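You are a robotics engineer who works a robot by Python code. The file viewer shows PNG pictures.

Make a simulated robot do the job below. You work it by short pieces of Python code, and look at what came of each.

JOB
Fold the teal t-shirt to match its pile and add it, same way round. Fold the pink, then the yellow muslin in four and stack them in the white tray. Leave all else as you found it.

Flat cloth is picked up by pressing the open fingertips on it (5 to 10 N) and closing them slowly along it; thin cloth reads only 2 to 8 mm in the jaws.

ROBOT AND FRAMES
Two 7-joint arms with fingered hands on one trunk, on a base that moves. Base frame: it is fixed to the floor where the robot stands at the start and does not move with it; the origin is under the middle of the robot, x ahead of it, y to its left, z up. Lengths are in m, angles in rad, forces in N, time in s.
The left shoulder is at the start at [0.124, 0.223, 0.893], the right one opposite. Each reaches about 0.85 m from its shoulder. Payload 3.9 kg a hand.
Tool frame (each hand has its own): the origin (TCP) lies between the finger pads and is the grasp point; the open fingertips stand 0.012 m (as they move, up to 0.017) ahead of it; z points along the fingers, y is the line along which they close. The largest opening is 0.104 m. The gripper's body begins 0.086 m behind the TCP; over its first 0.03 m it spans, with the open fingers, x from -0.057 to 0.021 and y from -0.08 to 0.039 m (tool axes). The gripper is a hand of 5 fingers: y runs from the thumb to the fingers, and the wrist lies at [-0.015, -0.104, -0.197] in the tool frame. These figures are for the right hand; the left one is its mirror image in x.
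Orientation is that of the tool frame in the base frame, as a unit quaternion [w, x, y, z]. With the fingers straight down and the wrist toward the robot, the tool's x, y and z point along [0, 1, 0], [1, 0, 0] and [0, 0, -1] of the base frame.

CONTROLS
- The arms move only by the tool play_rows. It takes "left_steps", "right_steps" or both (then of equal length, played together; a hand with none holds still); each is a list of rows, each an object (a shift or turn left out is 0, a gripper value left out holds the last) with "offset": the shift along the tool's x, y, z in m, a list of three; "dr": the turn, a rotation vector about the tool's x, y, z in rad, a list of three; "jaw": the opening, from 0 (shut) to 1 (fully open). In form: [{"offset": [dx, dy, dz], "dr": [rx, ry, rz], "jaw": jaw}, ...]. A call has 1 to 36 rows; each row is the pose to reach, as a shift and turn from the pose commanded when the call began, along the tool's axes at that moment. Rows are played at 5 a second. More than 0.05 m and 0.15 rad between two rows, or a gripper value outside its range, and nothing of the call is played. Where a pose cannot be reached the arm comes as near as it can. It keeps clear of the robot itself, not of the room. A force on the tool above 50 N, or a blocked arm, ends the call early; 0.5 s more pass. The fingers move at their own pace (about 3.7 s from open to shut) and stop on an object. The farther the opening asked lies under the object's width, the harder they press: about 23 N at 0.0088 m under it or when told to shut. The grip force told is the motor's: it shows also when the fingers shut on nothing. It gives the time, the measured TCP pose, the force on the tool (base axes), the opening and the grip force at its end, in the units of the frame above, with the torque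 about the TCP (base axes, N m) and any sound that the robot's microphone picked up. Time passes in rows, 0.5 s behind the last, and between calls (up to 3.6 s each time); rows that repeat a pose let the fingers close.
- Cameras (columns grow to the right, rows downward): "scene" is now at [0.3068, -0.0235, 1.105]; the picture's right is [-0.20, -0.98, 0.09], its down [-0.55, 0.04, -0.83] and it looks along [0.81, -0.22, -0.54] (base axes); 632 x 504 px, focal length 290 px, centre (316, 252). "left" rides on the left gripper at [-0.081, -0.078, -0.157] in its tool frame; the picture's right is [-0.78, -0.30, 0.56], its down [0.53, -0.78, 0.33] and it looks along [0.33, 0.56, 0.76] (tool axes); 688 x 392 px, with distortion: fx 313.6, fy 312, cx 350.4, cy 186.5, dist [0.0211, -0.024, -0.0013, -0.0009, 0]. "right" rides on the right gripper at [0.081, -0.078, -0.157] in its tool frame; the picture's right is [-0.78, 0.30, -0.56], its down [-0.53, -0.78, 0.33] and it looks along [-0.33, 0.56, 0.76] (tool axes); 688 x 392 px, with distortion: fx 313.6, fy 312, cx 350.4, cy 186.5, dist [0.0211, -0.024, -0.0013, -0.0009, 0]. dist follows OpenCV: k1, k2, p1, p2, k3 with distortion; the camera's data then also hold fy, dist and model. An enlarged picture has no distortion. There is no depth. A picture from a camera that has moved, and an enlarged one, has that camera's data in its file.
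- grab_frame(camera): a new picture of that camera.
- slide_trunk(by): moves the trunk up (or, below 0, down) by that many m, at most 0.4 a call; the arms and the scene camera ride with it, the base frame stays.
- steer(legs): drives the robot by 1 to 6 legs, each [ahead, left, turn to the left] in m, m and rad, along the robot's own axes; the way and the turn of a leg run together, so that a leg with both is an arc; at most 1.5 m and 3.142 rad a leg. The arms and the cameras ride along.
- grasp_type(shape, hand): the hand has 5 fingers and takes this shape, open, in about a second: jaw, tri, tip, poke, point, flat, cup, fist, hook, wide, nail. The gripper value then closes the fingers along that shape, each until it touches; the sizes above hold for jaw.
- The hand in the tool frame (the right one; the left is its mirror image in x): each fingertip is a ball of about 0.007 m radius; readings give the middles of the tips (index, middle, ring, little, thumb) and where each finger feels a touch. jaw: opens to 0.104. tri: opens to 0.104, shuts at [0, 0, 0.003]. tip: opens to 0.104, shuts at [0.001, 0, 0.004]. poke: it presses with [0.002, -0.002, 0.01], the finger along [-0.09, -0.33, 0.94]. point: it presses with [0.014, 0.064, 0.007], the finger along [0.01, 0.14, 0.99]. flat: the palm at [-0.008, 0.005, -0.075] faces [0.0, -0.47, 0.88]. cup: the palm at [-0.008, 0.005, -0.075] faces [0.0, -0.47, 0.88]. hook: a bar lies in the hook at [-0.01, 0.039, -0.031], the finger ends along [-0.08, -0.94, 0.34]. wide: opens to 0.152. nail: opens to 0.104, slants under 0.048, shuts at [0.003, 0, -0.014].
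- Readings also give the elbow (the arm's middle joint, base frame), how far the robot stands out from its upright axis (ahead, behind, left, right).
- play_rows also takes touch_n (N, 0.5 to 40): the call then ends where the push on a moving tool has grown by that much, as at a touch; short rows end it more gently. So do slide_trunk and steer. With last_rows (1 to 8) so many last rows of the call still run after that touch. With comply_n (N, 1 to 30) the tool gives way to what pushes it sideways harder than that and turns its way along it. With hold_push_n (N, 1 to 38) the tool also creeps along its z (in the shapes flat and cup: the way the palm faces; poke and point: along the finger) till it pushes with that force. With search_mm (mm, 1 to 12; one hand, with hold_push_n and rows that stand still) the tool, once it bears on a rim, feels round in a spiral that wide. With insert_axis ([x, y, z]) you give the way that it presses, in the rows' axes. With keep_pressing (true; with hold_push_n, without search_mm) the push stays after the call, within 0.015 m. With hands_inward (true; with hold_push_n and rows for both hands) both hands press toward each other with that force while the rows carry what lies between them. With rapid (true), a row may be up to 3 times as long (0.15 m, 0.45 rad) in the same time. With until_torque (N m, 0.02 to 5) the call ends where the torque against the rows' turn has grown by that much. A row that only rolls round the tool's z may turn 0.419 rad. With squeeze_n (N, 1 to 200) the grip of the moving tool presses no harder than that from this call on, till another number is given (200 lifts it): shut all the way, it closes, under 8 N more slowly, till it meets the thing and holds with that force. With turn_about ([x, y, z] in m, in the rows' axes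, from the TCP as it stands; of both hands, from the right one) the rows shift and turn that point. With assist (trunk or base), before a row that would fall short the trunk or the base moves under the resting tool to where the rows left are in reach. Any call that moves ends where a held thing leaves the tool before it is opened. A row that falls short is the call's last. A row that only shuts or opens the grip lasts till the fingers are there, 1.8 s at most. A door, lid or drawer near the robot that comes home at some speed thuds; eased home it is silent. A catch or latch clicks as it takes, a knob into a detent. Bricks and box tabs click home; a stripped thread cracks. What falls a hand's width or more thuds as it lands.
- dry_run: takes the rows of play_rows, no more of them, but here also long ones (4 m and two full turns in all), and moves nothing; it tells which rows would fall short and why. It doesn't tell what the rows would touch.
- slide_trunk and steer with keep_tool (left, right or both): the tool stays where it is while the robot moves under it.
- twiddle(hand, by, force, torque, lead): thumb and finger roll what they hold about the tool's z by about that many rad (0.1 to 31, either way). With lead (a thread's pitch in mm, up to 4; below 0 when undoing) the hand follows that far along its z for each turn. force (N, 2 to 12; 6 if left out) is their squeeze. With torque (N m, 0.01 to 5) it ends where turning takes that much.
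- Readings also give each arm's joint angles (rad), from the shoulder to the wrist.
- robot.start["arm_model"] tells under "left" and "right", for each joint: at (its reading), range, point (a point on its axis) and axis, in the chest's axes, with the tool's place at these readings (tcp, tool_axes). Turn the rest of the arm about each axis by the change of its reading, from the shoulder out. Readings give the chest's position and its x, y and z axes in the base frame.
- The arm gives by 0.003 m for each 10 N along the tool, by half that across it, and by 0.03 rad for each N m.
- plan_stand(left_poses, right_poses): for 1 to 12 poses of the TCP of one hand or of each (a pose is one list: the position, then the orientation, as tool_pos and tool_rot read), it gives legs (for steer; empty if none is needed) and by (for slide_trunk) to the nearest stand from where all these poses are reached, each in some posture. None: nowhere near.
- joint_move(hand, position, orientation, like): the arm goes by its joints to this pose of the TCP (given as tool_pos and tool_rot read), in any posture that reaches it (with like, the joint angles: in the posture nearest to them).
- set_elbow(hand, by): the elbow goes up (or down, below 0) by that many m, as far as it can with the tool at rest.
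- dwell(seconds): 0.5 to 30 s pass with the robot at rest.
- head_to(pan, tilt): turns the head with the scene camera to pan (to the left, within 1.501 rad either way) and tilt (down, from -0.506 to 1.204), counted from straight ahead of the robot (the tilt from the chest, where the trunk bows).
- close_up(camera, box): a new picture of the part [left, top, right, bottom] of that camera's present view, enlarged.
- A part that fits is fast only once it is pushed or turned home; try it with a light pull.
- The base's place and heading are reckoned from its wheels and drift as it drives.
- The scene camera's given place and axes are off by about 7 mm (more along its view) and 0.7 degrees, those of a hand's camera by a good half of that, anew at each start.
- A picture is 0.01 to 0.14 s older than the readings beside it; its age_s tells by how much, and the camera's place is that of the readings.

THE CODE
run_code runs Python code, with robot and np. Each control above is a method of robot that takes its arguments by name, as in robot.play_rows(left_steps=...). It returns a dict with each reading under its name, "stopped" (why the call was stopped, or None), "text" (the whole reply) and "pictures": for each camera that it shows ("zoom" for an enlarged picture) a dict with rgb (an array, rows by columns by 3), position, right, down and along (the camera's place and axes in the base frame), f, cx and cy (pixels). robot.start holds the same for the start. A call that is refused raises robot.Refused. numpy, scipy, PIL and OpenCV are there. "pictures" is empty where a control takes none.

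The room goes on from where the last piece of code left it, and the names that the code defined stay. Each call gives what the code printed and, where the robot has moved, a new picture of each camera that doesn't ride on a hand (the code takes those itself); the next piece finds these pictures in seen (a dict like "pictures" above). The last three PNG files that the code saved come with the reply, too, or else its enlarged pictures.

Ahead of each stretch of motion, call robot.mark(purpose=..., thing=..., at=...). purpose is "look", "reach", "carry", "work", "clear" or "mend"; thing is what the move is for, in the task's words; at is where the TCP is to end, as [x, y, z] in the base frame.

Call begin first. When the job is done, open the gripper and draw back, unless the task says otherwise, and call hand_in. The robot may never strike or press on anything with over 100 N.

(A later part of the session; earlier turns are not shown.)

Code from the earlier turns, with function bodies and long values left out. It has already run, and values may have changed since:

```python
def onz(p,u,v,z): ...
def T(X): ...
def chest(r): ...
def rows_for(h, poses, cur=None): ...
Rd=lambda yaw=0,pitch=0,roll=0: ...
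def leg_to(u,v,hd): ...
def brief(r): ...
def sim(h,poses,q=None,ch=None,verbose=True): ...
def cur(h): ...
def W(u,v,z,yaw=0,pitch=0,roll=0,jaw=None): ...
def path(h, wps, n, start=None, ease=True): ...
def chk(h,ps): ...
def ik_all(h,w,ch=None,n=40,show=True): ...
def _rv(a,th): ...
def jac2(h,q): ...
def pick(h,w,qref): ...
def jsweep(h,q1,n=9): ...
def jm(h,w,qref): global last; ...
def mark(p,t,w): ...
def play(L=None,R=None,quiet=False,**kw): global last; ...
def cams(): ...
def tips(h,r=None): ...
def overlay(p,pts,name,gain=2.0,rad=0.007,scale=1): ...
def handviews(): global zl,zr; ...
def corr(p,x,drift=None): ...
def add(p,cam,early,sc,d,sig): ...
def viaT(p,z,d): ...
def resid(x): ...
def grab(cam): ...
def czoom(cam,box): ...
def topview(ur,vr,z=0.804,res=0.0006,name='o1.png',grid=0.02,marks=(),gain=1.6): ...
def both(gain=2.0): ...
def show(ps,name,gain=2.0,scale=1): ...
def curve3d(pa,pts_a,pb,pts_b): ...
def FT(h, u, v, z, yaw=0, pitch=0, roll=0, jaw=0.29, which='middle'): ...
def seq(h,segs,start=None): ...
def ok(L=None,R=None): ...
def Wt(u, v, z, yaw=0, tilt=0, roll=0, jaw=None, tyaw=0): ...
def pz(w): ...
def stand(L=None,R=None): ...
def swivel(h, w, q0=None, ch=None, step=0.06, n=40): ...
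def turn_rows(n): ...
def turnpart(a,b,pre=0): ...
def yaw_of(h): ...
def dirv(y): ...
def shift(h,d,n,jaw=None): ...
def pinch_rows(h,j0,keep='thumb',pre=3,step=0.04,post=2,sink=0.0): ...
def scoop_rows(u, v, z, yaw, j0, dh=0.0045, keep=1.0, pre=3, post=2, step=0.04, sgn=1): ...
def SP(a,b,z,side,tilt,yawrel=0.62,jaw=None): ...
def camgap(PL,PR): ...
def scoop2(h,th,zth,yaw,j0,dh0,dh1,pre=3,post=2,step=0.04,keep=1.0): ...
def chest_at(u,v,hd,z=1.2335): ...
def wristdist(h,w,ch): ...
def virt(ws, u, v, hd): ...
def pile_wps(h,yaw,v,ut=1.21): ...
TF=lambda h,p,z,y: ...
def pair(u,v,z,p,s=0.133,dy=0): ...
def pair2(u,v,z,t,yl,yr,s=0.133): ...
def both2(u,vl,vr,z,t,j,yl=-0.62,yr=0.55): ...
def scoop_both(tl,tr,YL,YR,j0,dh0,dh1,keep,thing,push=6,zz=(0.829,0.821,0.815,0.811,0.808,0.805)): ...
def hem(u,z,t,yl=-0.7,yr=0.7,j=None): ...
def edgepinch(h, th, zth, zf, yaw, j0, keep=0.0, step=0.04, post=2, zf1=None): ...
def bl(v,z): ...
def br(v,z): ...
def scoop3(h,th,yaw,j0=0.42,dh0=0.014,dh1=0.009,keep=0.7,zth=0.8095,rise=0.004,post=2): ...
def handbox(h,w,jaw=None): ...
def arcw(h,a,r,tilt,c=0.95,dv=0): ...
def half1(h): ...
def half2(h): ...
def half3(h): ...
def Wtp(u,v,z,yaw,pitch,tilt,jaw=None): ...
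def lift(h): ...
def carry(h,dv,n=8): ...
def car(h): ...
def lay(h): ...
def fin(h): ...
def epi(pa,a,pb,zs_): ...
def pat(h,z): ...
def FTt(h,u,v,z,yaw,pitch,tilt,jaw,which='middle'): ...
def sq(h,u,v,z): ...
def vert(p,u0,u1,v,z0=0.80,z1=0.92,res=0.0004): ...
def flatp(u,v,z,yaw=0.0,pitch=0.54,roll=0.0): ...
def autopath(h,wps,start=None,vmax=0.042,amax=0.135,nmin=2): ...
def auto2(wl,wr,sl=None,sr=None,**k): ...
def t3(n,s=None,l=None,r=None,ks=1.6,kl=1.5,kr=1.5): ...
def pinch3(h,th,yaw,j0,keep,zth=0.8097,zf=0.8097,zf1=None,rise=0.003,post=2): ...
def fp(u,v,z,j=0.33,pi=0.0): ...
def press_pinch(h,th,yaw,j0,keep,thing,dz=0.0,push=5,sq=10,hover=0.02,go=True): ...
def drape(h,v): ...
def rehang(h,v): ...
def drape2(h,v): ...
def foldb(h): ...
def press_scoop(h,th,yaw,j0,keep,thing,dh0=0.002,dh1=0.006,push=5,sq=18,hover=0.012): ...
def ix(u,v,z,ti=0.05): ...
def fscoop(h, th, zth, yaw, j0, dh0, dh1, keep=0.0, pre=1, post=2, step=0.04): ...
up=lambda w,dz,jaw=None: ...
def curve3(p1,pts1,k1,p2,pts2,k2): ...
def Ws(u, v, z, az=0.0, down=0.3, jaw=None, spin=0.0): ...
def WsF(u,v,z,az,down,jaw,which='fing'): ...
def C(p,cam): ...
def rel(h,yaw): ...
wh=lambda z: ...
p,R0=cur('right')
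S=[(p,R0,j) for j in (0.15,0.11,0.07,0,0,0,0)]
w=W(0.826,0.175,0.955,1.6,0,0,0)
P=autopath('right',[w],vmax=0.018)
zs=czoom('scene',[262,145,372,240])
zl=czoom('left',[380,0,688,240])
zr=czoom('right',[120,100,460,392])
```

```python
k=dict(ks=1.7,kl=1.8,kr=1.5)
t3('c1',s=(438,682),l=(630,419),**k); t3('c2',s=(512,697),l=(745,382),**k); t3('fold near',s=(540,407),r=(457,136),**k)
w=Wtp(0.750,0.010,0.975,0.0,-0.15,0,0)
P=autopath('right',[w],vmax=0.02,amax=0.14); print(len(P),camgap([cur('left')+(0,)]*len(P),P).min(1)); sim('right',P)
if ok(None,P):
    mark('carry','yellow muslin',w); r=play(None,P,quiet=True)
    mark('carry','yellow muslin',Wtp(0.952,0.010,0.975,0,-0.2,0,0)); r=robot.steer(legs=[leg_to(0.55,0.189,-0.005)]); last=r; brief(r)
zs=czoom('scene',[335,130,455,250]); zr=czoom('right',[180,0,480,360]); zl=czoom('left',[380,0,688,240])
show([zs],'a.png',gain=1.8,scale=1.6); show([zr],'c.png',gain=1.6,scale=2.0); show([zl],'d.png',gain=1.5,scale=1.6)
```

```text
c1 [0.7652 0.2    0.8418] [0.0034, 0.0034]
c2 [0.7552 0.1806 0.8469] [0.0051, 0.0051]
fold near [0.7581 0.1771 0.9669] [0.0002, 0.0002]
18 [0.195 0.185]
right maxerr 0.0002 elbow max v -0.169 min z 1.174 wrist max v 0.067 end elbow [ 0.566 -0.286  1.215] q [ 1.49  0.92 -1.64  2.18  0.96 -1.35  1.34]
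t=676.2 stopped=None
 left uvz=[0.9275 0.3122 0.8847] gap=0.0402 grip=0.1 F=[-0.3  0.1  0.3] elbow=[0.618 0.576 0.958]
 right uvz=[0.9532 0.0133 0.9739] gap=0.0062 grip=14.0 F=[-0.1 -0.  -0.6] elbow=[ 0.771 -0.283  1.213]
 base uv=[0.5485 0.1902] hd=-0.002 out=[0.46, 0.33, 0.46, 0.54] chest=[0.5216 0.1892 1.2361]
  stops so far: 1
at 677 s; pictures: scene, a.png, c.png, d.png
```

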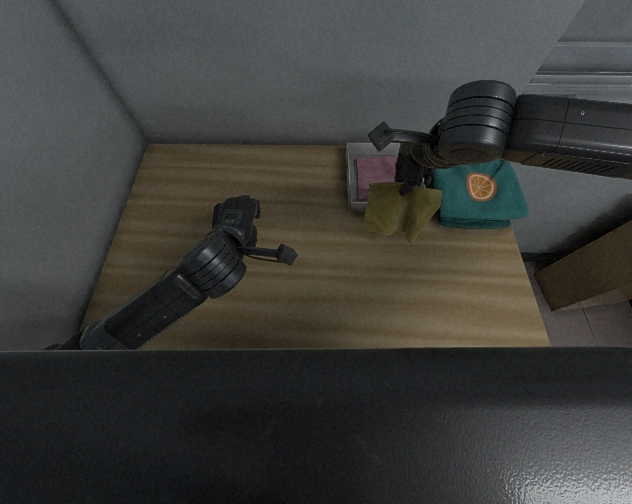

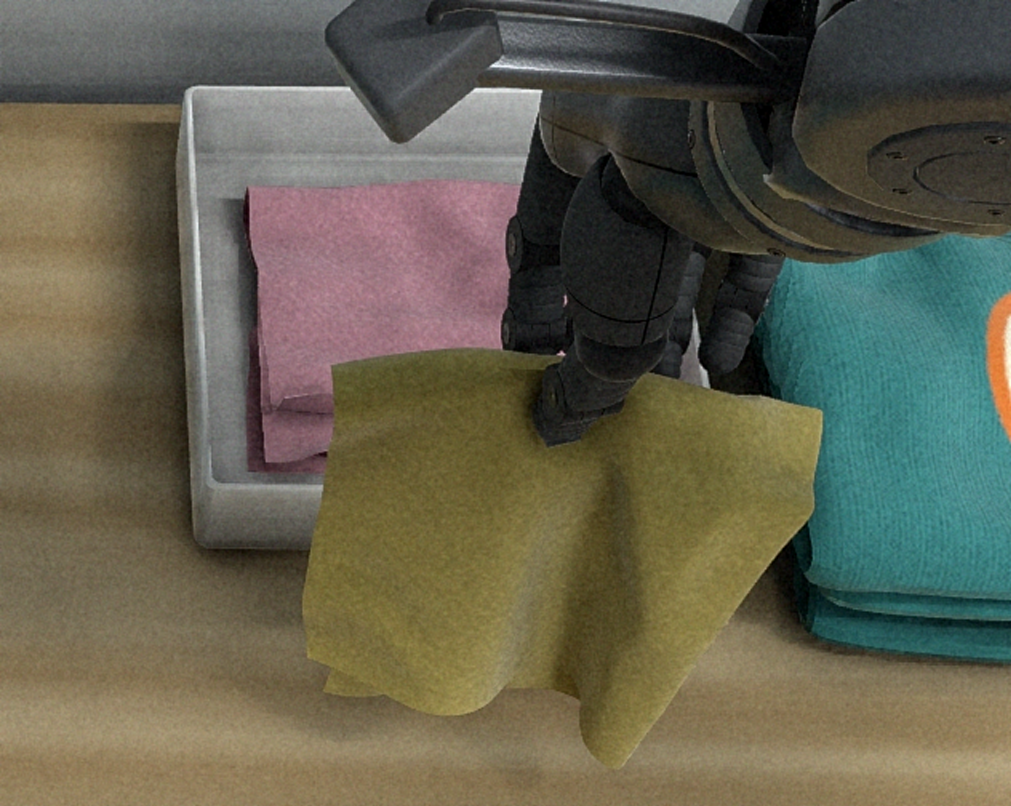

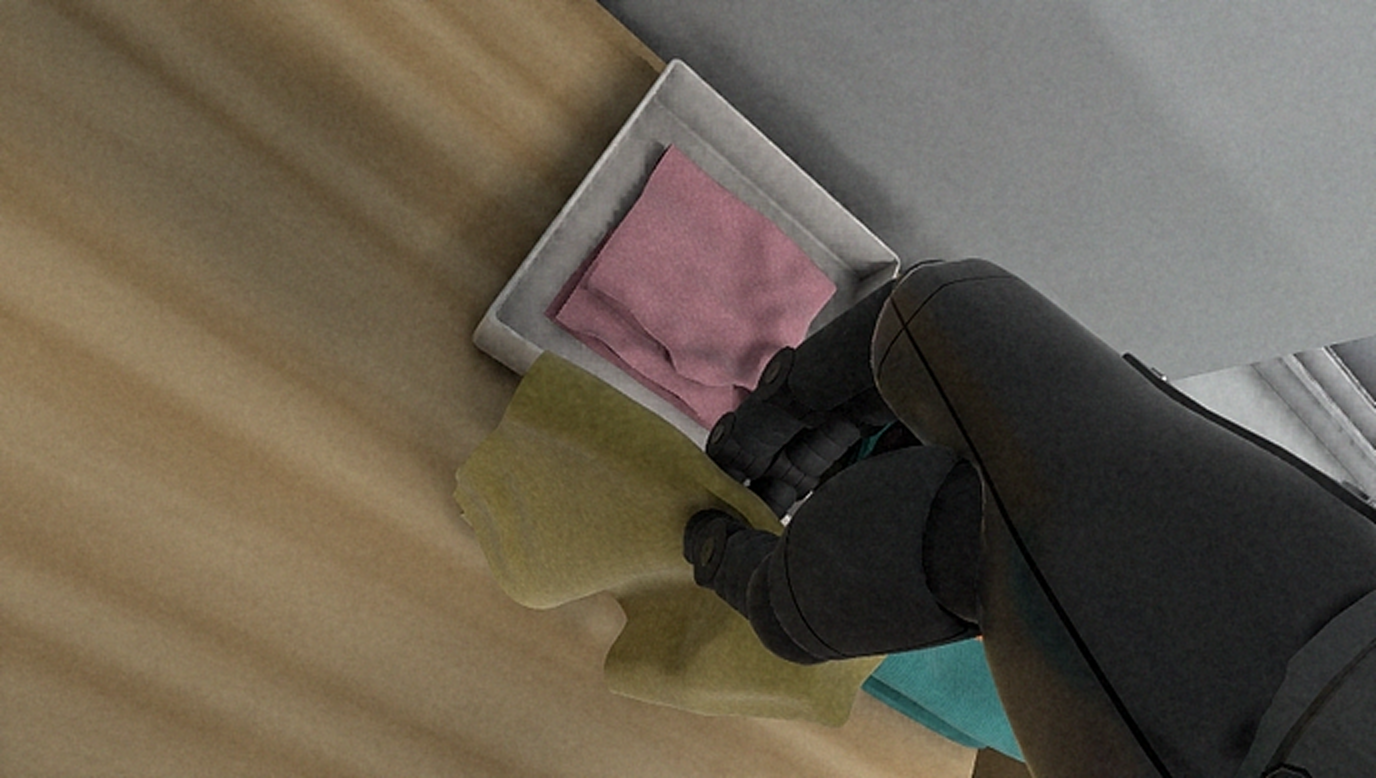

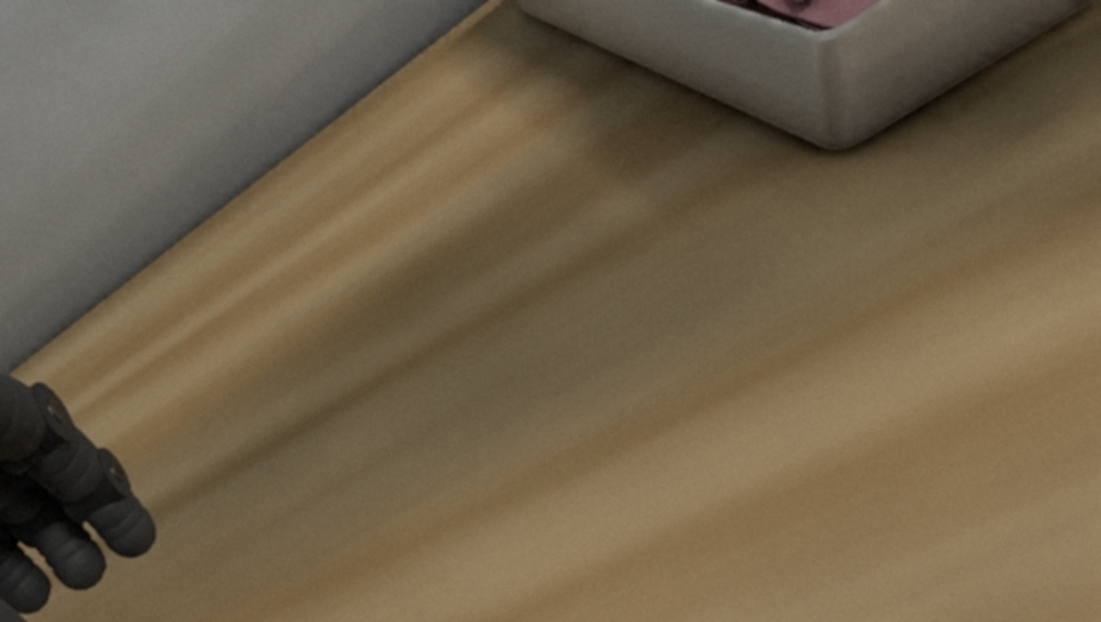

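```python
k=dict(ks=1.6,kl=1.6,kr=2.0)
t3('far left rim',s=(190,90),r=(676,63),**k); t3('near left rim',s=(210,484),l=(827,32),r=(492,314),**k)
t3('pink fold left',s=(247,187),r=(670,145),**k); t3('pink 2nd corner',s=(266,462),r=(555,320),**k)
print('far right',T(onz(zr,898/2,262/2,0.84)),'pink fold right',T(onz(zr,836/2,288/2,0.821)))
t3('fold left',s=(332,365),r=(548,352),**k); t3('corner',s=(307,657),r=(455,497),**k); t3('lobe',s=(450,715),r=(540,608),**k); t3('spine corner',s=(615,768),r=(606,688),**k); t3('right kink',s=(812,512),r=(846,724),**k)
print(T(onz(zs,822/1.6,410/1.6,0.975)))
```

```text
far left rim [1.2215 0.0905 0.8349] [0.0006, 0.0006]
near left rim [1.0225 0.0955 0.8402] [0.0009, 0.0008, 0.0001]
pink fold left [1.184  0.0677 0.8193] [0.0006, 0.0006]
pink 2nd corner [1.0467 0.0704 0.8205] [0.0009, 0.0009]
far right [ 1.2108 -0.0946  0.84  ] pink fold right [ 1.1765 -0.069   0.821 ]
fold left [0.9659 0.0791 0.9763] [0.001, 0.001]
corner [0.9435 0.0689 0.8516] [0.001, 0.001]
lobe [0.9203 0.0206 0.8531] [0.0038, 0.0038]
spine corner [ 0.9039 -0.0293  0.8437] [0.0013, 0.0013]
right kink [ 0.9197 -0.0513  0.9686] [0.0003, 0.0003]
[ 0.9497 -0.0574  0.975 ]
at 677 s; pictures: none, as the robot has not moved
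```

```python
vv=0.005
ws=[Wtp(u,vv,z,0,-0.2,0,0) for u,z in ((1.003,0.944),(1.047,0.915),(1.087,0.888),(1.127,0.866),(1.155,0.852),(1.174,0.844))]
P=autopath('right',ws,vmax=0.021); print(len(P)); sim('right',P)
if ok(None,P):
    mark('carry','yellow muslin',ws[-1]); r=play(None,P)
zr=czoom('right',[100,60,500,392]); zs=czoom('scene',[335,130,455,230])
show([zs],'a.png',gain=1.8,scale=1.7); show([zr],'c.png',gain=1.8,scale=1.6)
```

```text
19
right maxerr 0.0003 elbow max v -0.143 min z 1.148 wrist max v -0.003 end elbow [ 0.854 -0.143  1.148] q [ 1.29  0.4  -1.63  0.93  1.17 -0.91  0.68]
t=682.0 stopped=None
 left uvz=[0.9274 0.3126 0.8846] gap=0.0402 grip=0.0 F=[-0.5  0.2  0.6] elbow=[0.618 0.576 0.958]
 right uvz=[1.1733 0.0052 0.844 ] gap=0.0062 grip=13.8 F=[-0.2  0.  -0.6] elbow=[ 0.854 -0.147  1.148]
 base uv=[0.5486 0.1903] hd=-0.002 out=[0.68, 0.33, 0.46, 0.4] chest=[0.5217 0.1897 1.2362]
  right joints allow a turn about the tool's z of: [1.047, -0.873]
  stops so far: 1
at 682 s; pictures: scene, a.png, c.png
```

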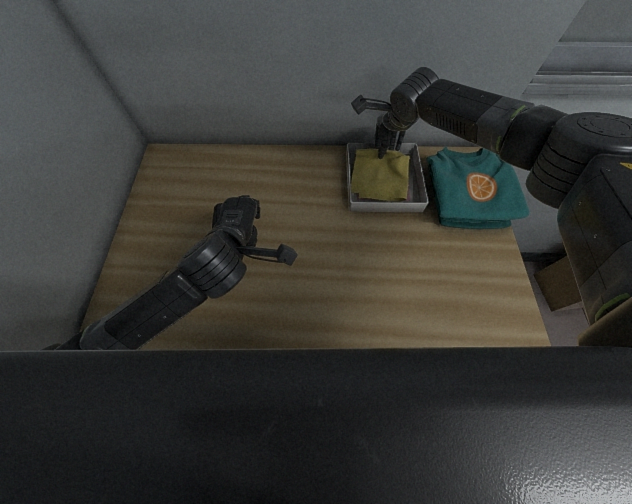

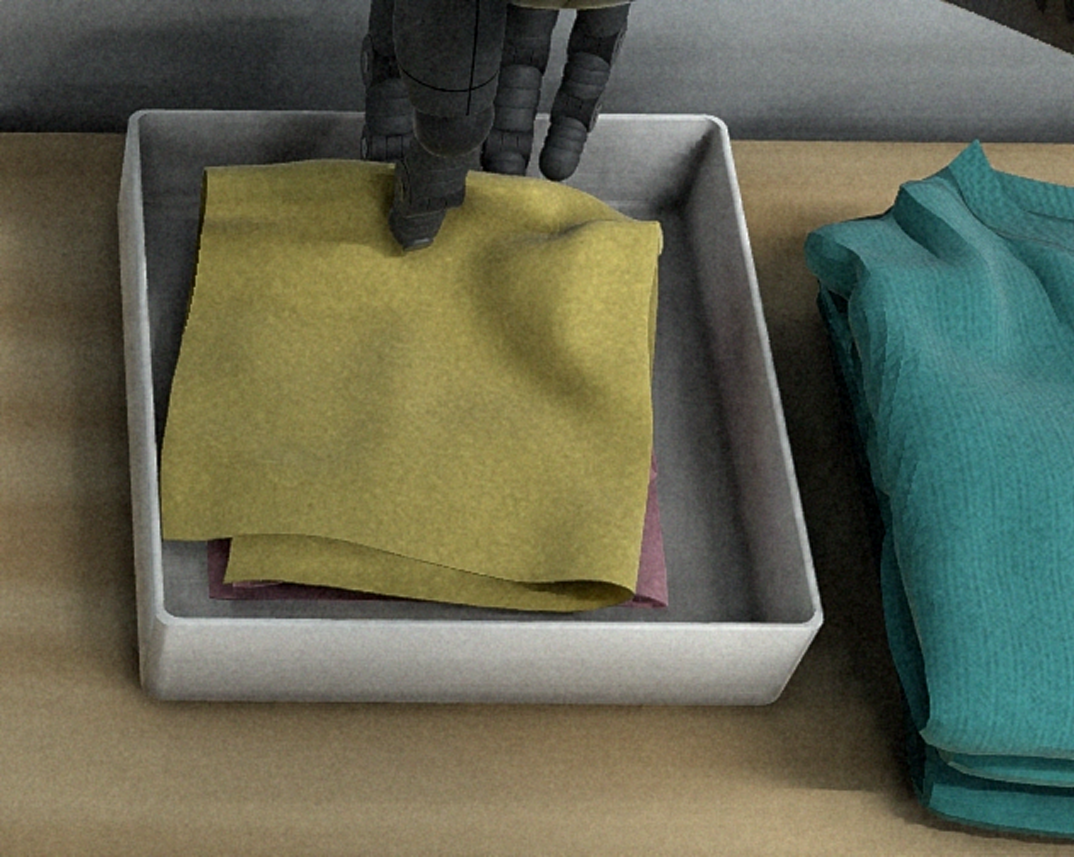

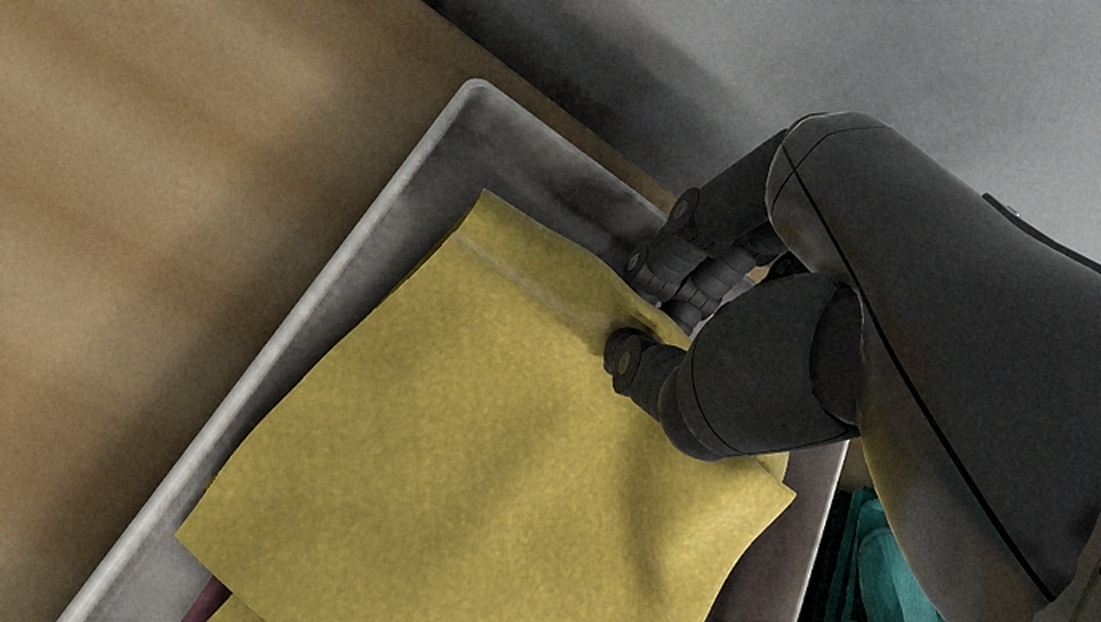

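```python
m=T(tips('right'))[1]; print(T(tips('right')))
S=[FTt('right',m[0]+du,m[1],z,0,p,0,j) for du,z,p,j in ((0.001,0.838,-0.2,0.12),(0.002,0.838,-0.2,0.18),(0.004,0.839,-0.2,0.24),(0.007,0.843,-0.17,0.29),(0.010,0.851,-0.12,0.32),(0.011,0.863,-0.08,0.32),(0.008,0.879,-0.04,0.32),(-0.002,0.897,0,0.32),(-0.02,0.91,0,0.32))]
if ok(None,S):
    mark('clear','yellow muslin',S[-1]); r=play(None,S)
zr=czoom('right',[100,60,500,392]); zs=czoom('scene',[335,130,455,230])
show([zs],'a.png',gain=1.8,scale=1.7); show([zr],'c.png',gain=1.8,scale=1.6)
```

```text
[[ 1.182   0.0106  0.838 ]
 [ 1.1811 -0.0061  0.8393]
 [ 1.1775 -0.0214  0.8432]
 [ 1.1822 -0.0381  0.8539]
 [ 1.1696  0.0067  0.8437]]
t=684.3 stopped=None
 left uvz=[0.9269 0.3123 0.8849] gap=0.0402 grip=0.0 F=[-0.6  0.3  0.6] elbow=[0.619 0.576 0.957]
 right uvz=[1.1381 0.0042 0.9148] gap=0.0336 grip=0.1 F=[-0.  -0.3 -0.6] elbow=[ 0.824 -0.219  1.18 ]
 base uv=[0.5485 0.1902] hd=-0.002 out=[0.65, 0.34, 0.46, 0.48] chest=[0.5211 0.1892 1.2354]
  right joints allow a turn about the tool's z of: [1.92, -1.745]
  stops so far: 1
at 684 s; pictures: scene, a.png, c.png
```

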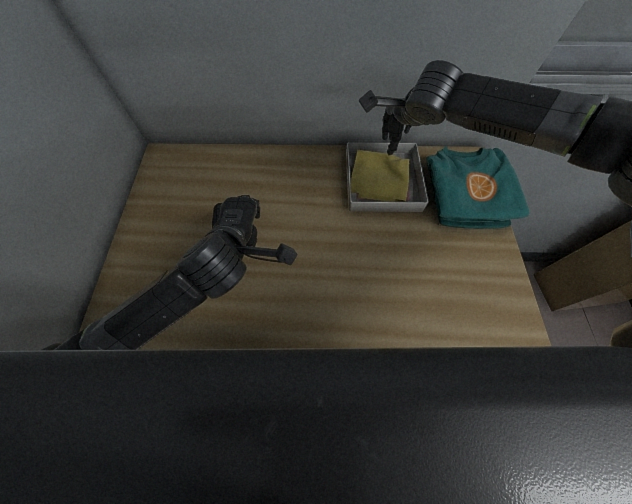

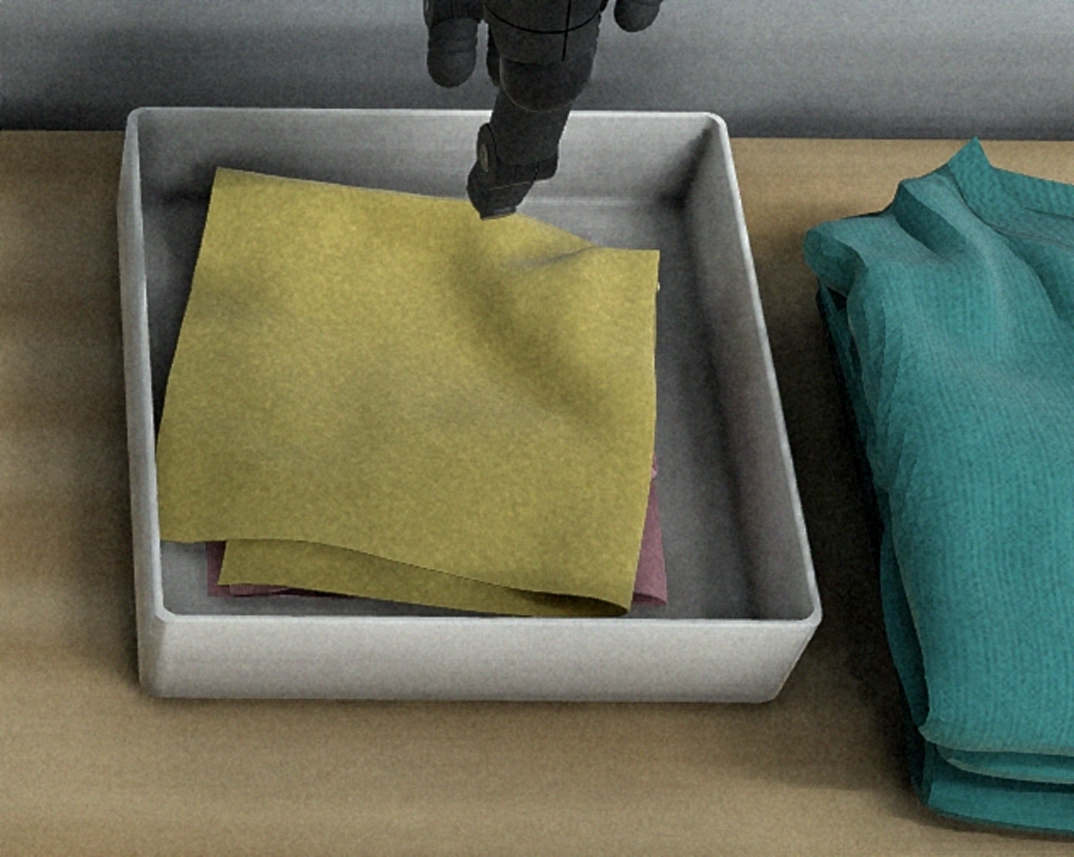

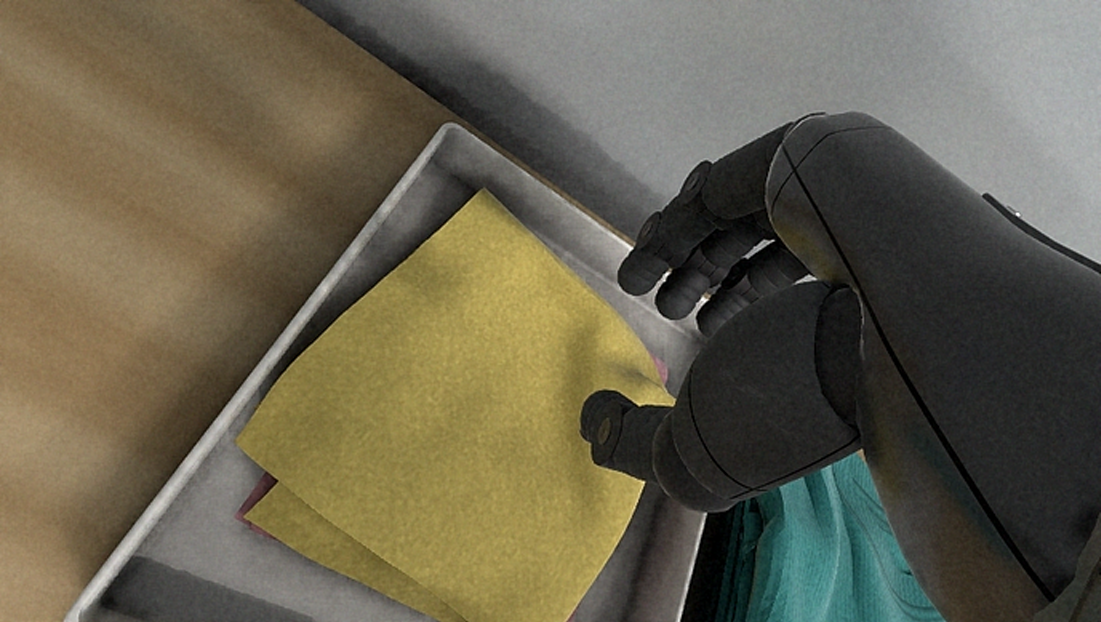

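```python
k=dict(ks=1.7,kl=1.6,kr=1.6)
t3('fold left',s=(217,168),r=(483,187),**k); t3('top corner',s=(160,540),r=(237,441),**k); t3('2nd corner',s=(219,584),r=(245,518),**k); t3('crimp',s=(590,248),r=(662,384),**k)
for z in (0.83,0.845,0.86): print(z,T(onz(zs,659/1.7,250/1.7,z)),T(onz(zs,630/1.7,605/1.7,z)))
zl=grab('left'); show([zl],'d.png',gain=1.6,scale=1.6)
s=grab('scene'); z2=czoom('scene',[415,130,545,240]); show([z2],'c.png',gain=1.9,scale=1.7)
```

```text
fold left [1.2067 0.0639 0.8266] [0.0004, 0.0004]
top corner [1.0749 0.0886 0.807 ] [0.0005, 0.0005]
2nd corner [1.0547 0.0726 0.812 ] [0.0008, 0.0008]
crimp [ 1.1569 -0.0464  0.8447] [0.0031, 0.0031]
0.83 [ 1.1673 -0.0706  0.83  ] [ 1.0326 -0.0413  0.83  ]
0.845 [ 1.153 -0.064  0.845] [ 1.0218 -0.0355  0.845 ]
0.86 [ 1.1388 -0.0574  0.86  ] [ 1.0109 -0.0297  0.86  ]
at 684 s; pictures: d.png, c.png
```

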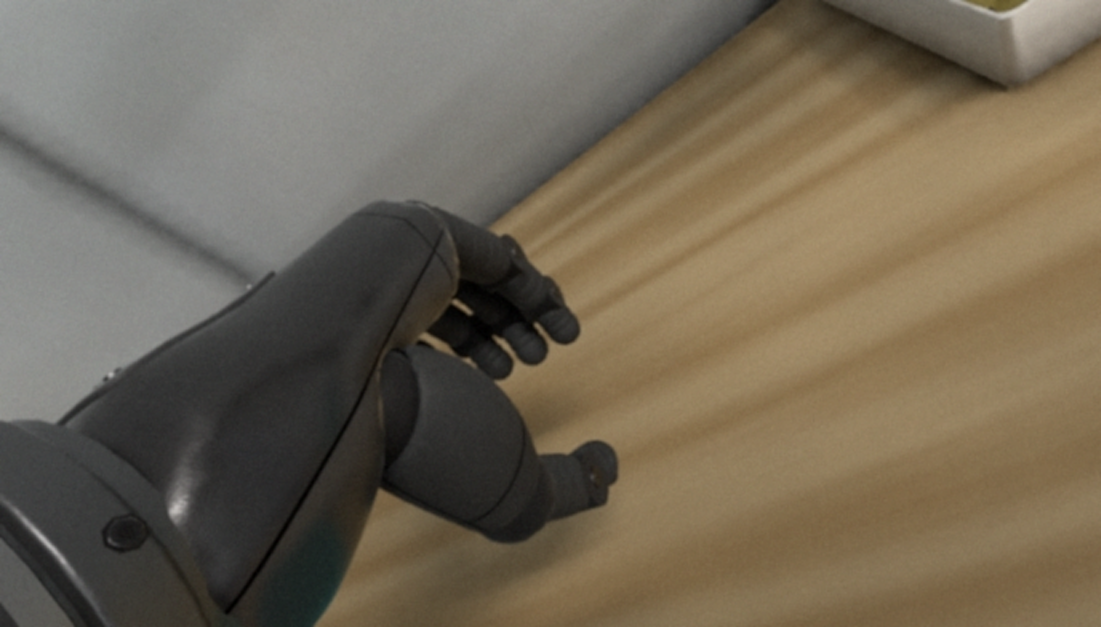

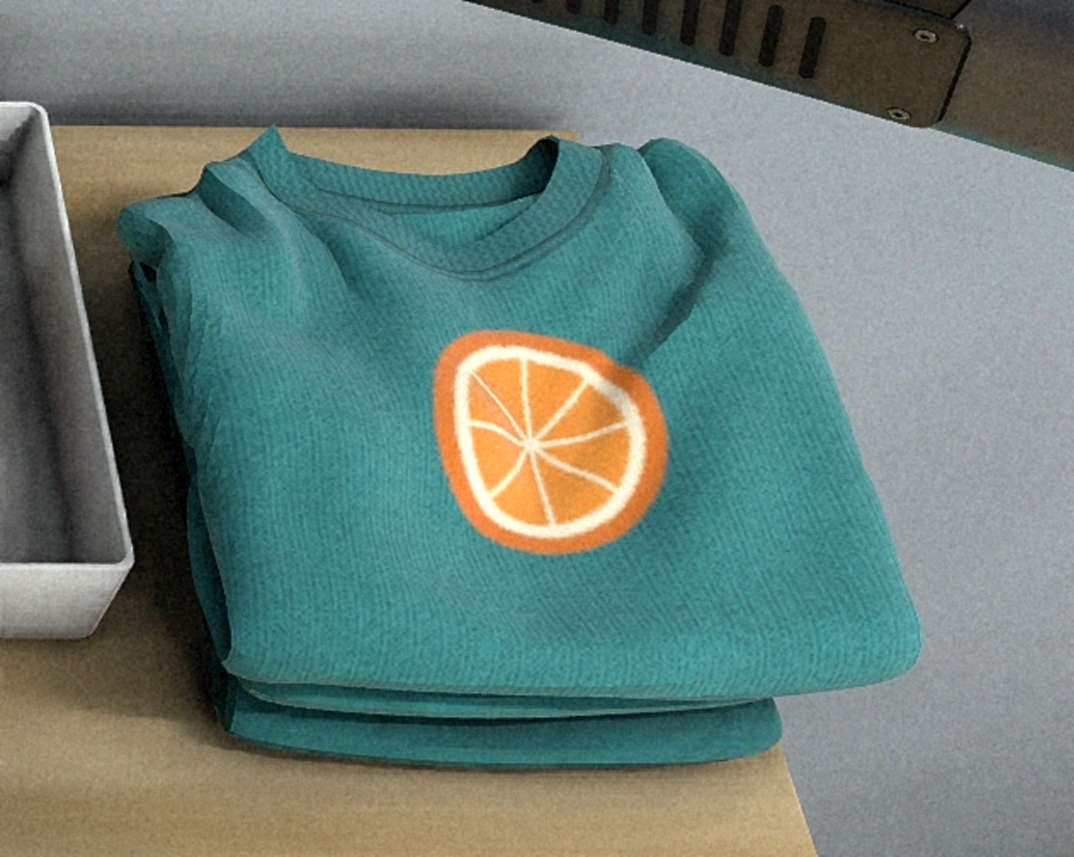

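```python
z3=czoom('scene',[378,145,420,180]); show([z3],'a.png',gain=2.0,scale=1.5)
z2=czoom('right',[320,230,440,330]); show([z2],'c.png',gain=2.2,scale=1.5)
```

```text
at 684 s; pictures: a.png, c.png
```

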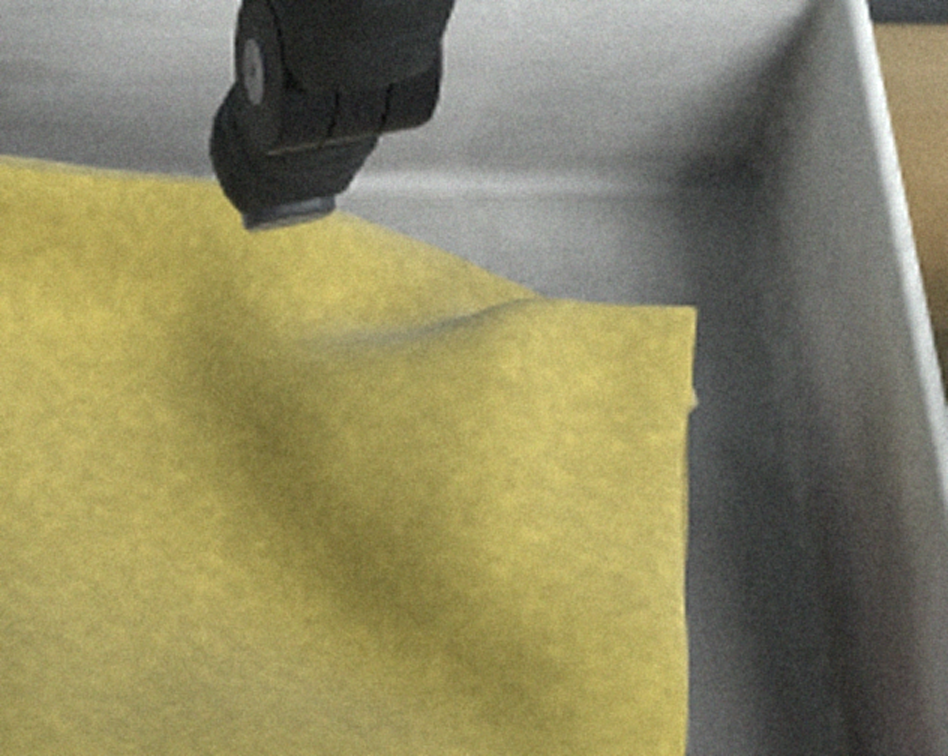

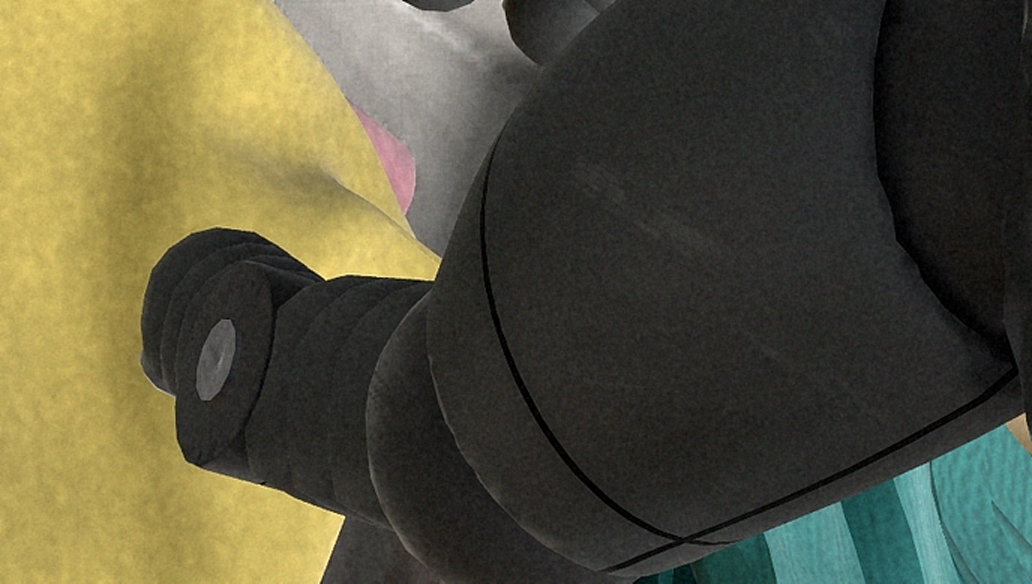

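```python
f=lambda u,z,v=-0.040,p=-0.22: FTt('right',u,v,z,0,p,0,0.32)
P=autopath('right',[f(1.140,0.880,p=-0.15),f(1.138,0.856)],vmax=0.02)+[f(1.142,0.846),f(1.147,0.838),f(1.152,0.831),f(1.156,0.827),f(1.158,0.8255)]
Q=[f(1.158,0.832),f(1.157,0.846),f(1.152,0.868,p=-0.17),f(1.135,0.895,v=-0.038,p=-0.1),f(1.11,0.915,v=-0.036,p=-0.05),f(1.09,0.925,v=-0.035,p=0)]
print(len(P),handbox('right',P[-1])[:8].min(0),handbox('right',P[-1])[:8].max(0))
if ok(None,P+Q):
    mark('work','yellow muslin',P[-1]); r=play(None,P+Q)
zr=czoom('right',[100,60,500,392]); zs=czoom('scene',[335,130,455,230])
show([zs],'a.png',gain=1.8,scale=1.7); show([zr],'c.png',gain=1.8,scale=1.6)
```

```text
10 [ 1.0976 -0.0873  0.852 ] [ 1.2062 -0.0053  0.9753]
t=688.1 stopped=None
 left uvz=[0.9269 0.3121 0.8848] gap=0.0402 grip=0.0 F=[-0.2  0.   0.2] elbow=[0.618 0.576 0.959]
 right uvz=[ 1.0662 -0.024   0.9286] gap=0.0336 grip=0.0 F=[ 0.  -0.2 -0.6] elbow=[ 0.779 -0.273  1.19 ]
 base uv=[0.5485 0.1902] hd=-0.002 out=[0.58, 0.33, 0.46, 0.53] chest=[0.5209 0.1891 1.237 ]
  right joints allow a turn about the tool's z of: [2.269, -3.316]
  stops so far: 1
at 688 s; pictures: scene, a.png, c.png
```

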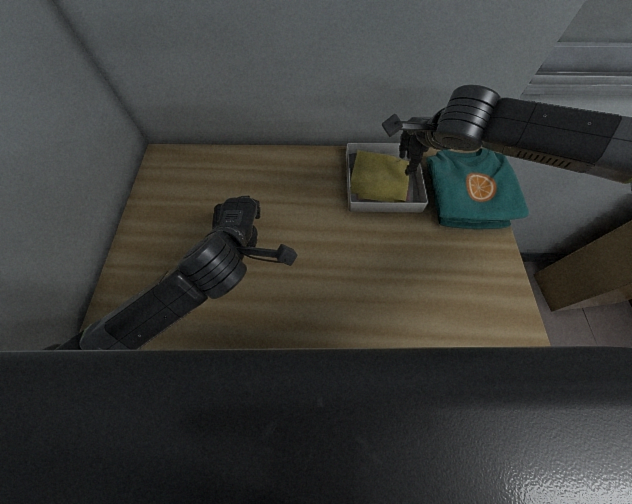

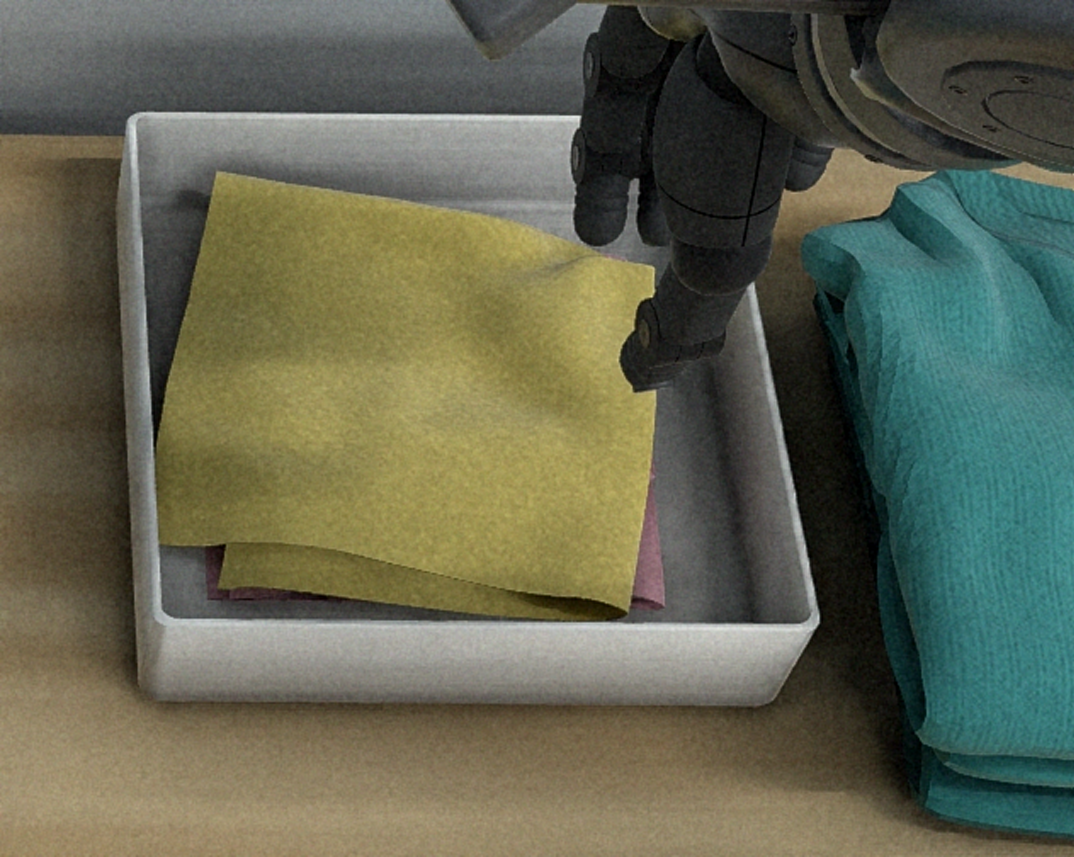

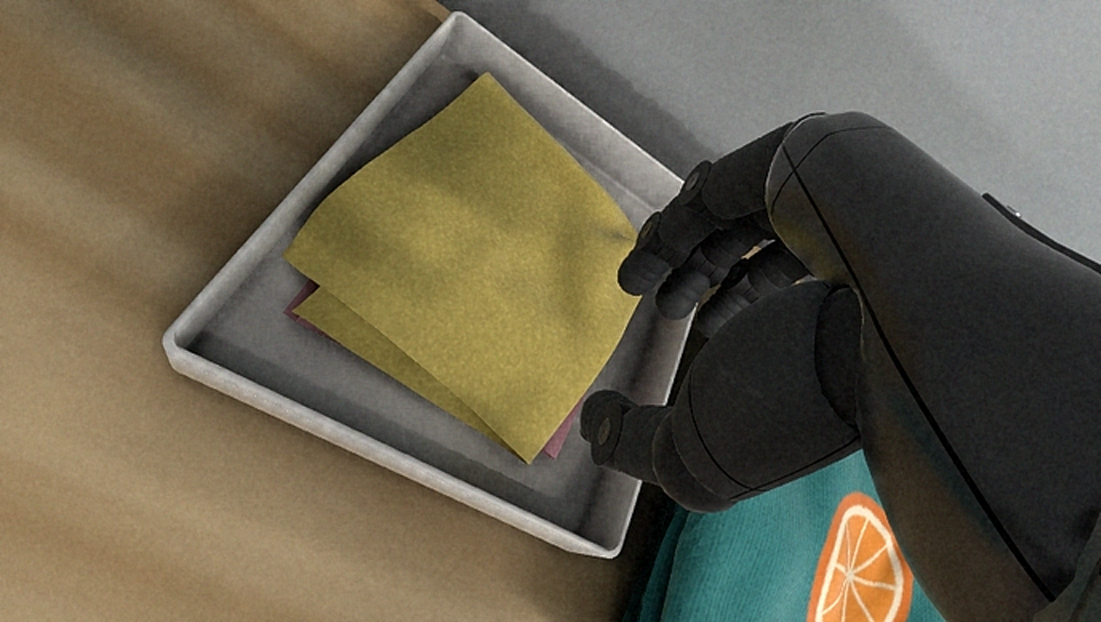

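```python
wr=Wtp(0.985,0.0,0.975,0.15,0,0.15,1.0); wl=Wtp(0.925,0.31,0.925,0.0,0,0.3,1.0)
L,R_=auto2([wl],[wr],vmax=0.016); print(len(L),camgap(L,R_).min(1)); sim('left',L); sim('right',R_)
if ok(L,R_):
    mark('clear','yellow muslin',wr); play(L,R_,quiet=True)
    mark('clear','yellow muslin',Wtp(0.785,0.0,0.975,0.15,0,0.15,1.0)); r=robot.steer(legs=[leg_to(0.35,0.19,-0.003)]); last=r; brief(r)
s=grab('scene'); show([s],'s.png',gain=1.6,scale=2); zr=czoom('right',[150,0,480,330]); show([zr],'c.png',gain=1.6,scale=1.7); zs=czoom('scene',[330,80,510,175]); show([zs],'a.png',gain=1.9,scale=1.9)
```

```text
9 [0.181 0.32 ]
left maxerr 0.0001 elbow max v 0.575 min z 0.957 wrist max v 0.327 end elbow [0.636 0.568 0.958] q [ 0.22  0.54 -0.8   2.38 -0.22 -1.53  0.93]
right maxerr 0.0002 elbow max v -0.275 min z 1.191 wrist max v -0.030 end elbow [ 0.736 -0.305  1.2  ] q [ 1.39  1.03 -1.66  2.24  0.56 -1.14  1.3 ]
t=693.2 stopped=None
 left uvz=[0.7284 0.3108 0.9253] gap=0.0964 grip=0.0 F=[-0.4  0.3  0.4] elbow=[0.44  0.569 0.957]
 right uvz=[ 0.7871 -0.0006  0.976 ] gap=0.0976 grip=0.1 F=[-0.1 -0.  -0.4] elbow=[ 0.543 -0.305  1.202]
 base uv=[0.3517 0.1882] hd=-0.009 out=[0.51, 0.34, 0.46, 0.56] chest=[0.3233 0.1896 1.2354]
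  stops so far: 1
at 695 s; pictures: scene, s.png, c.png, a.png
```

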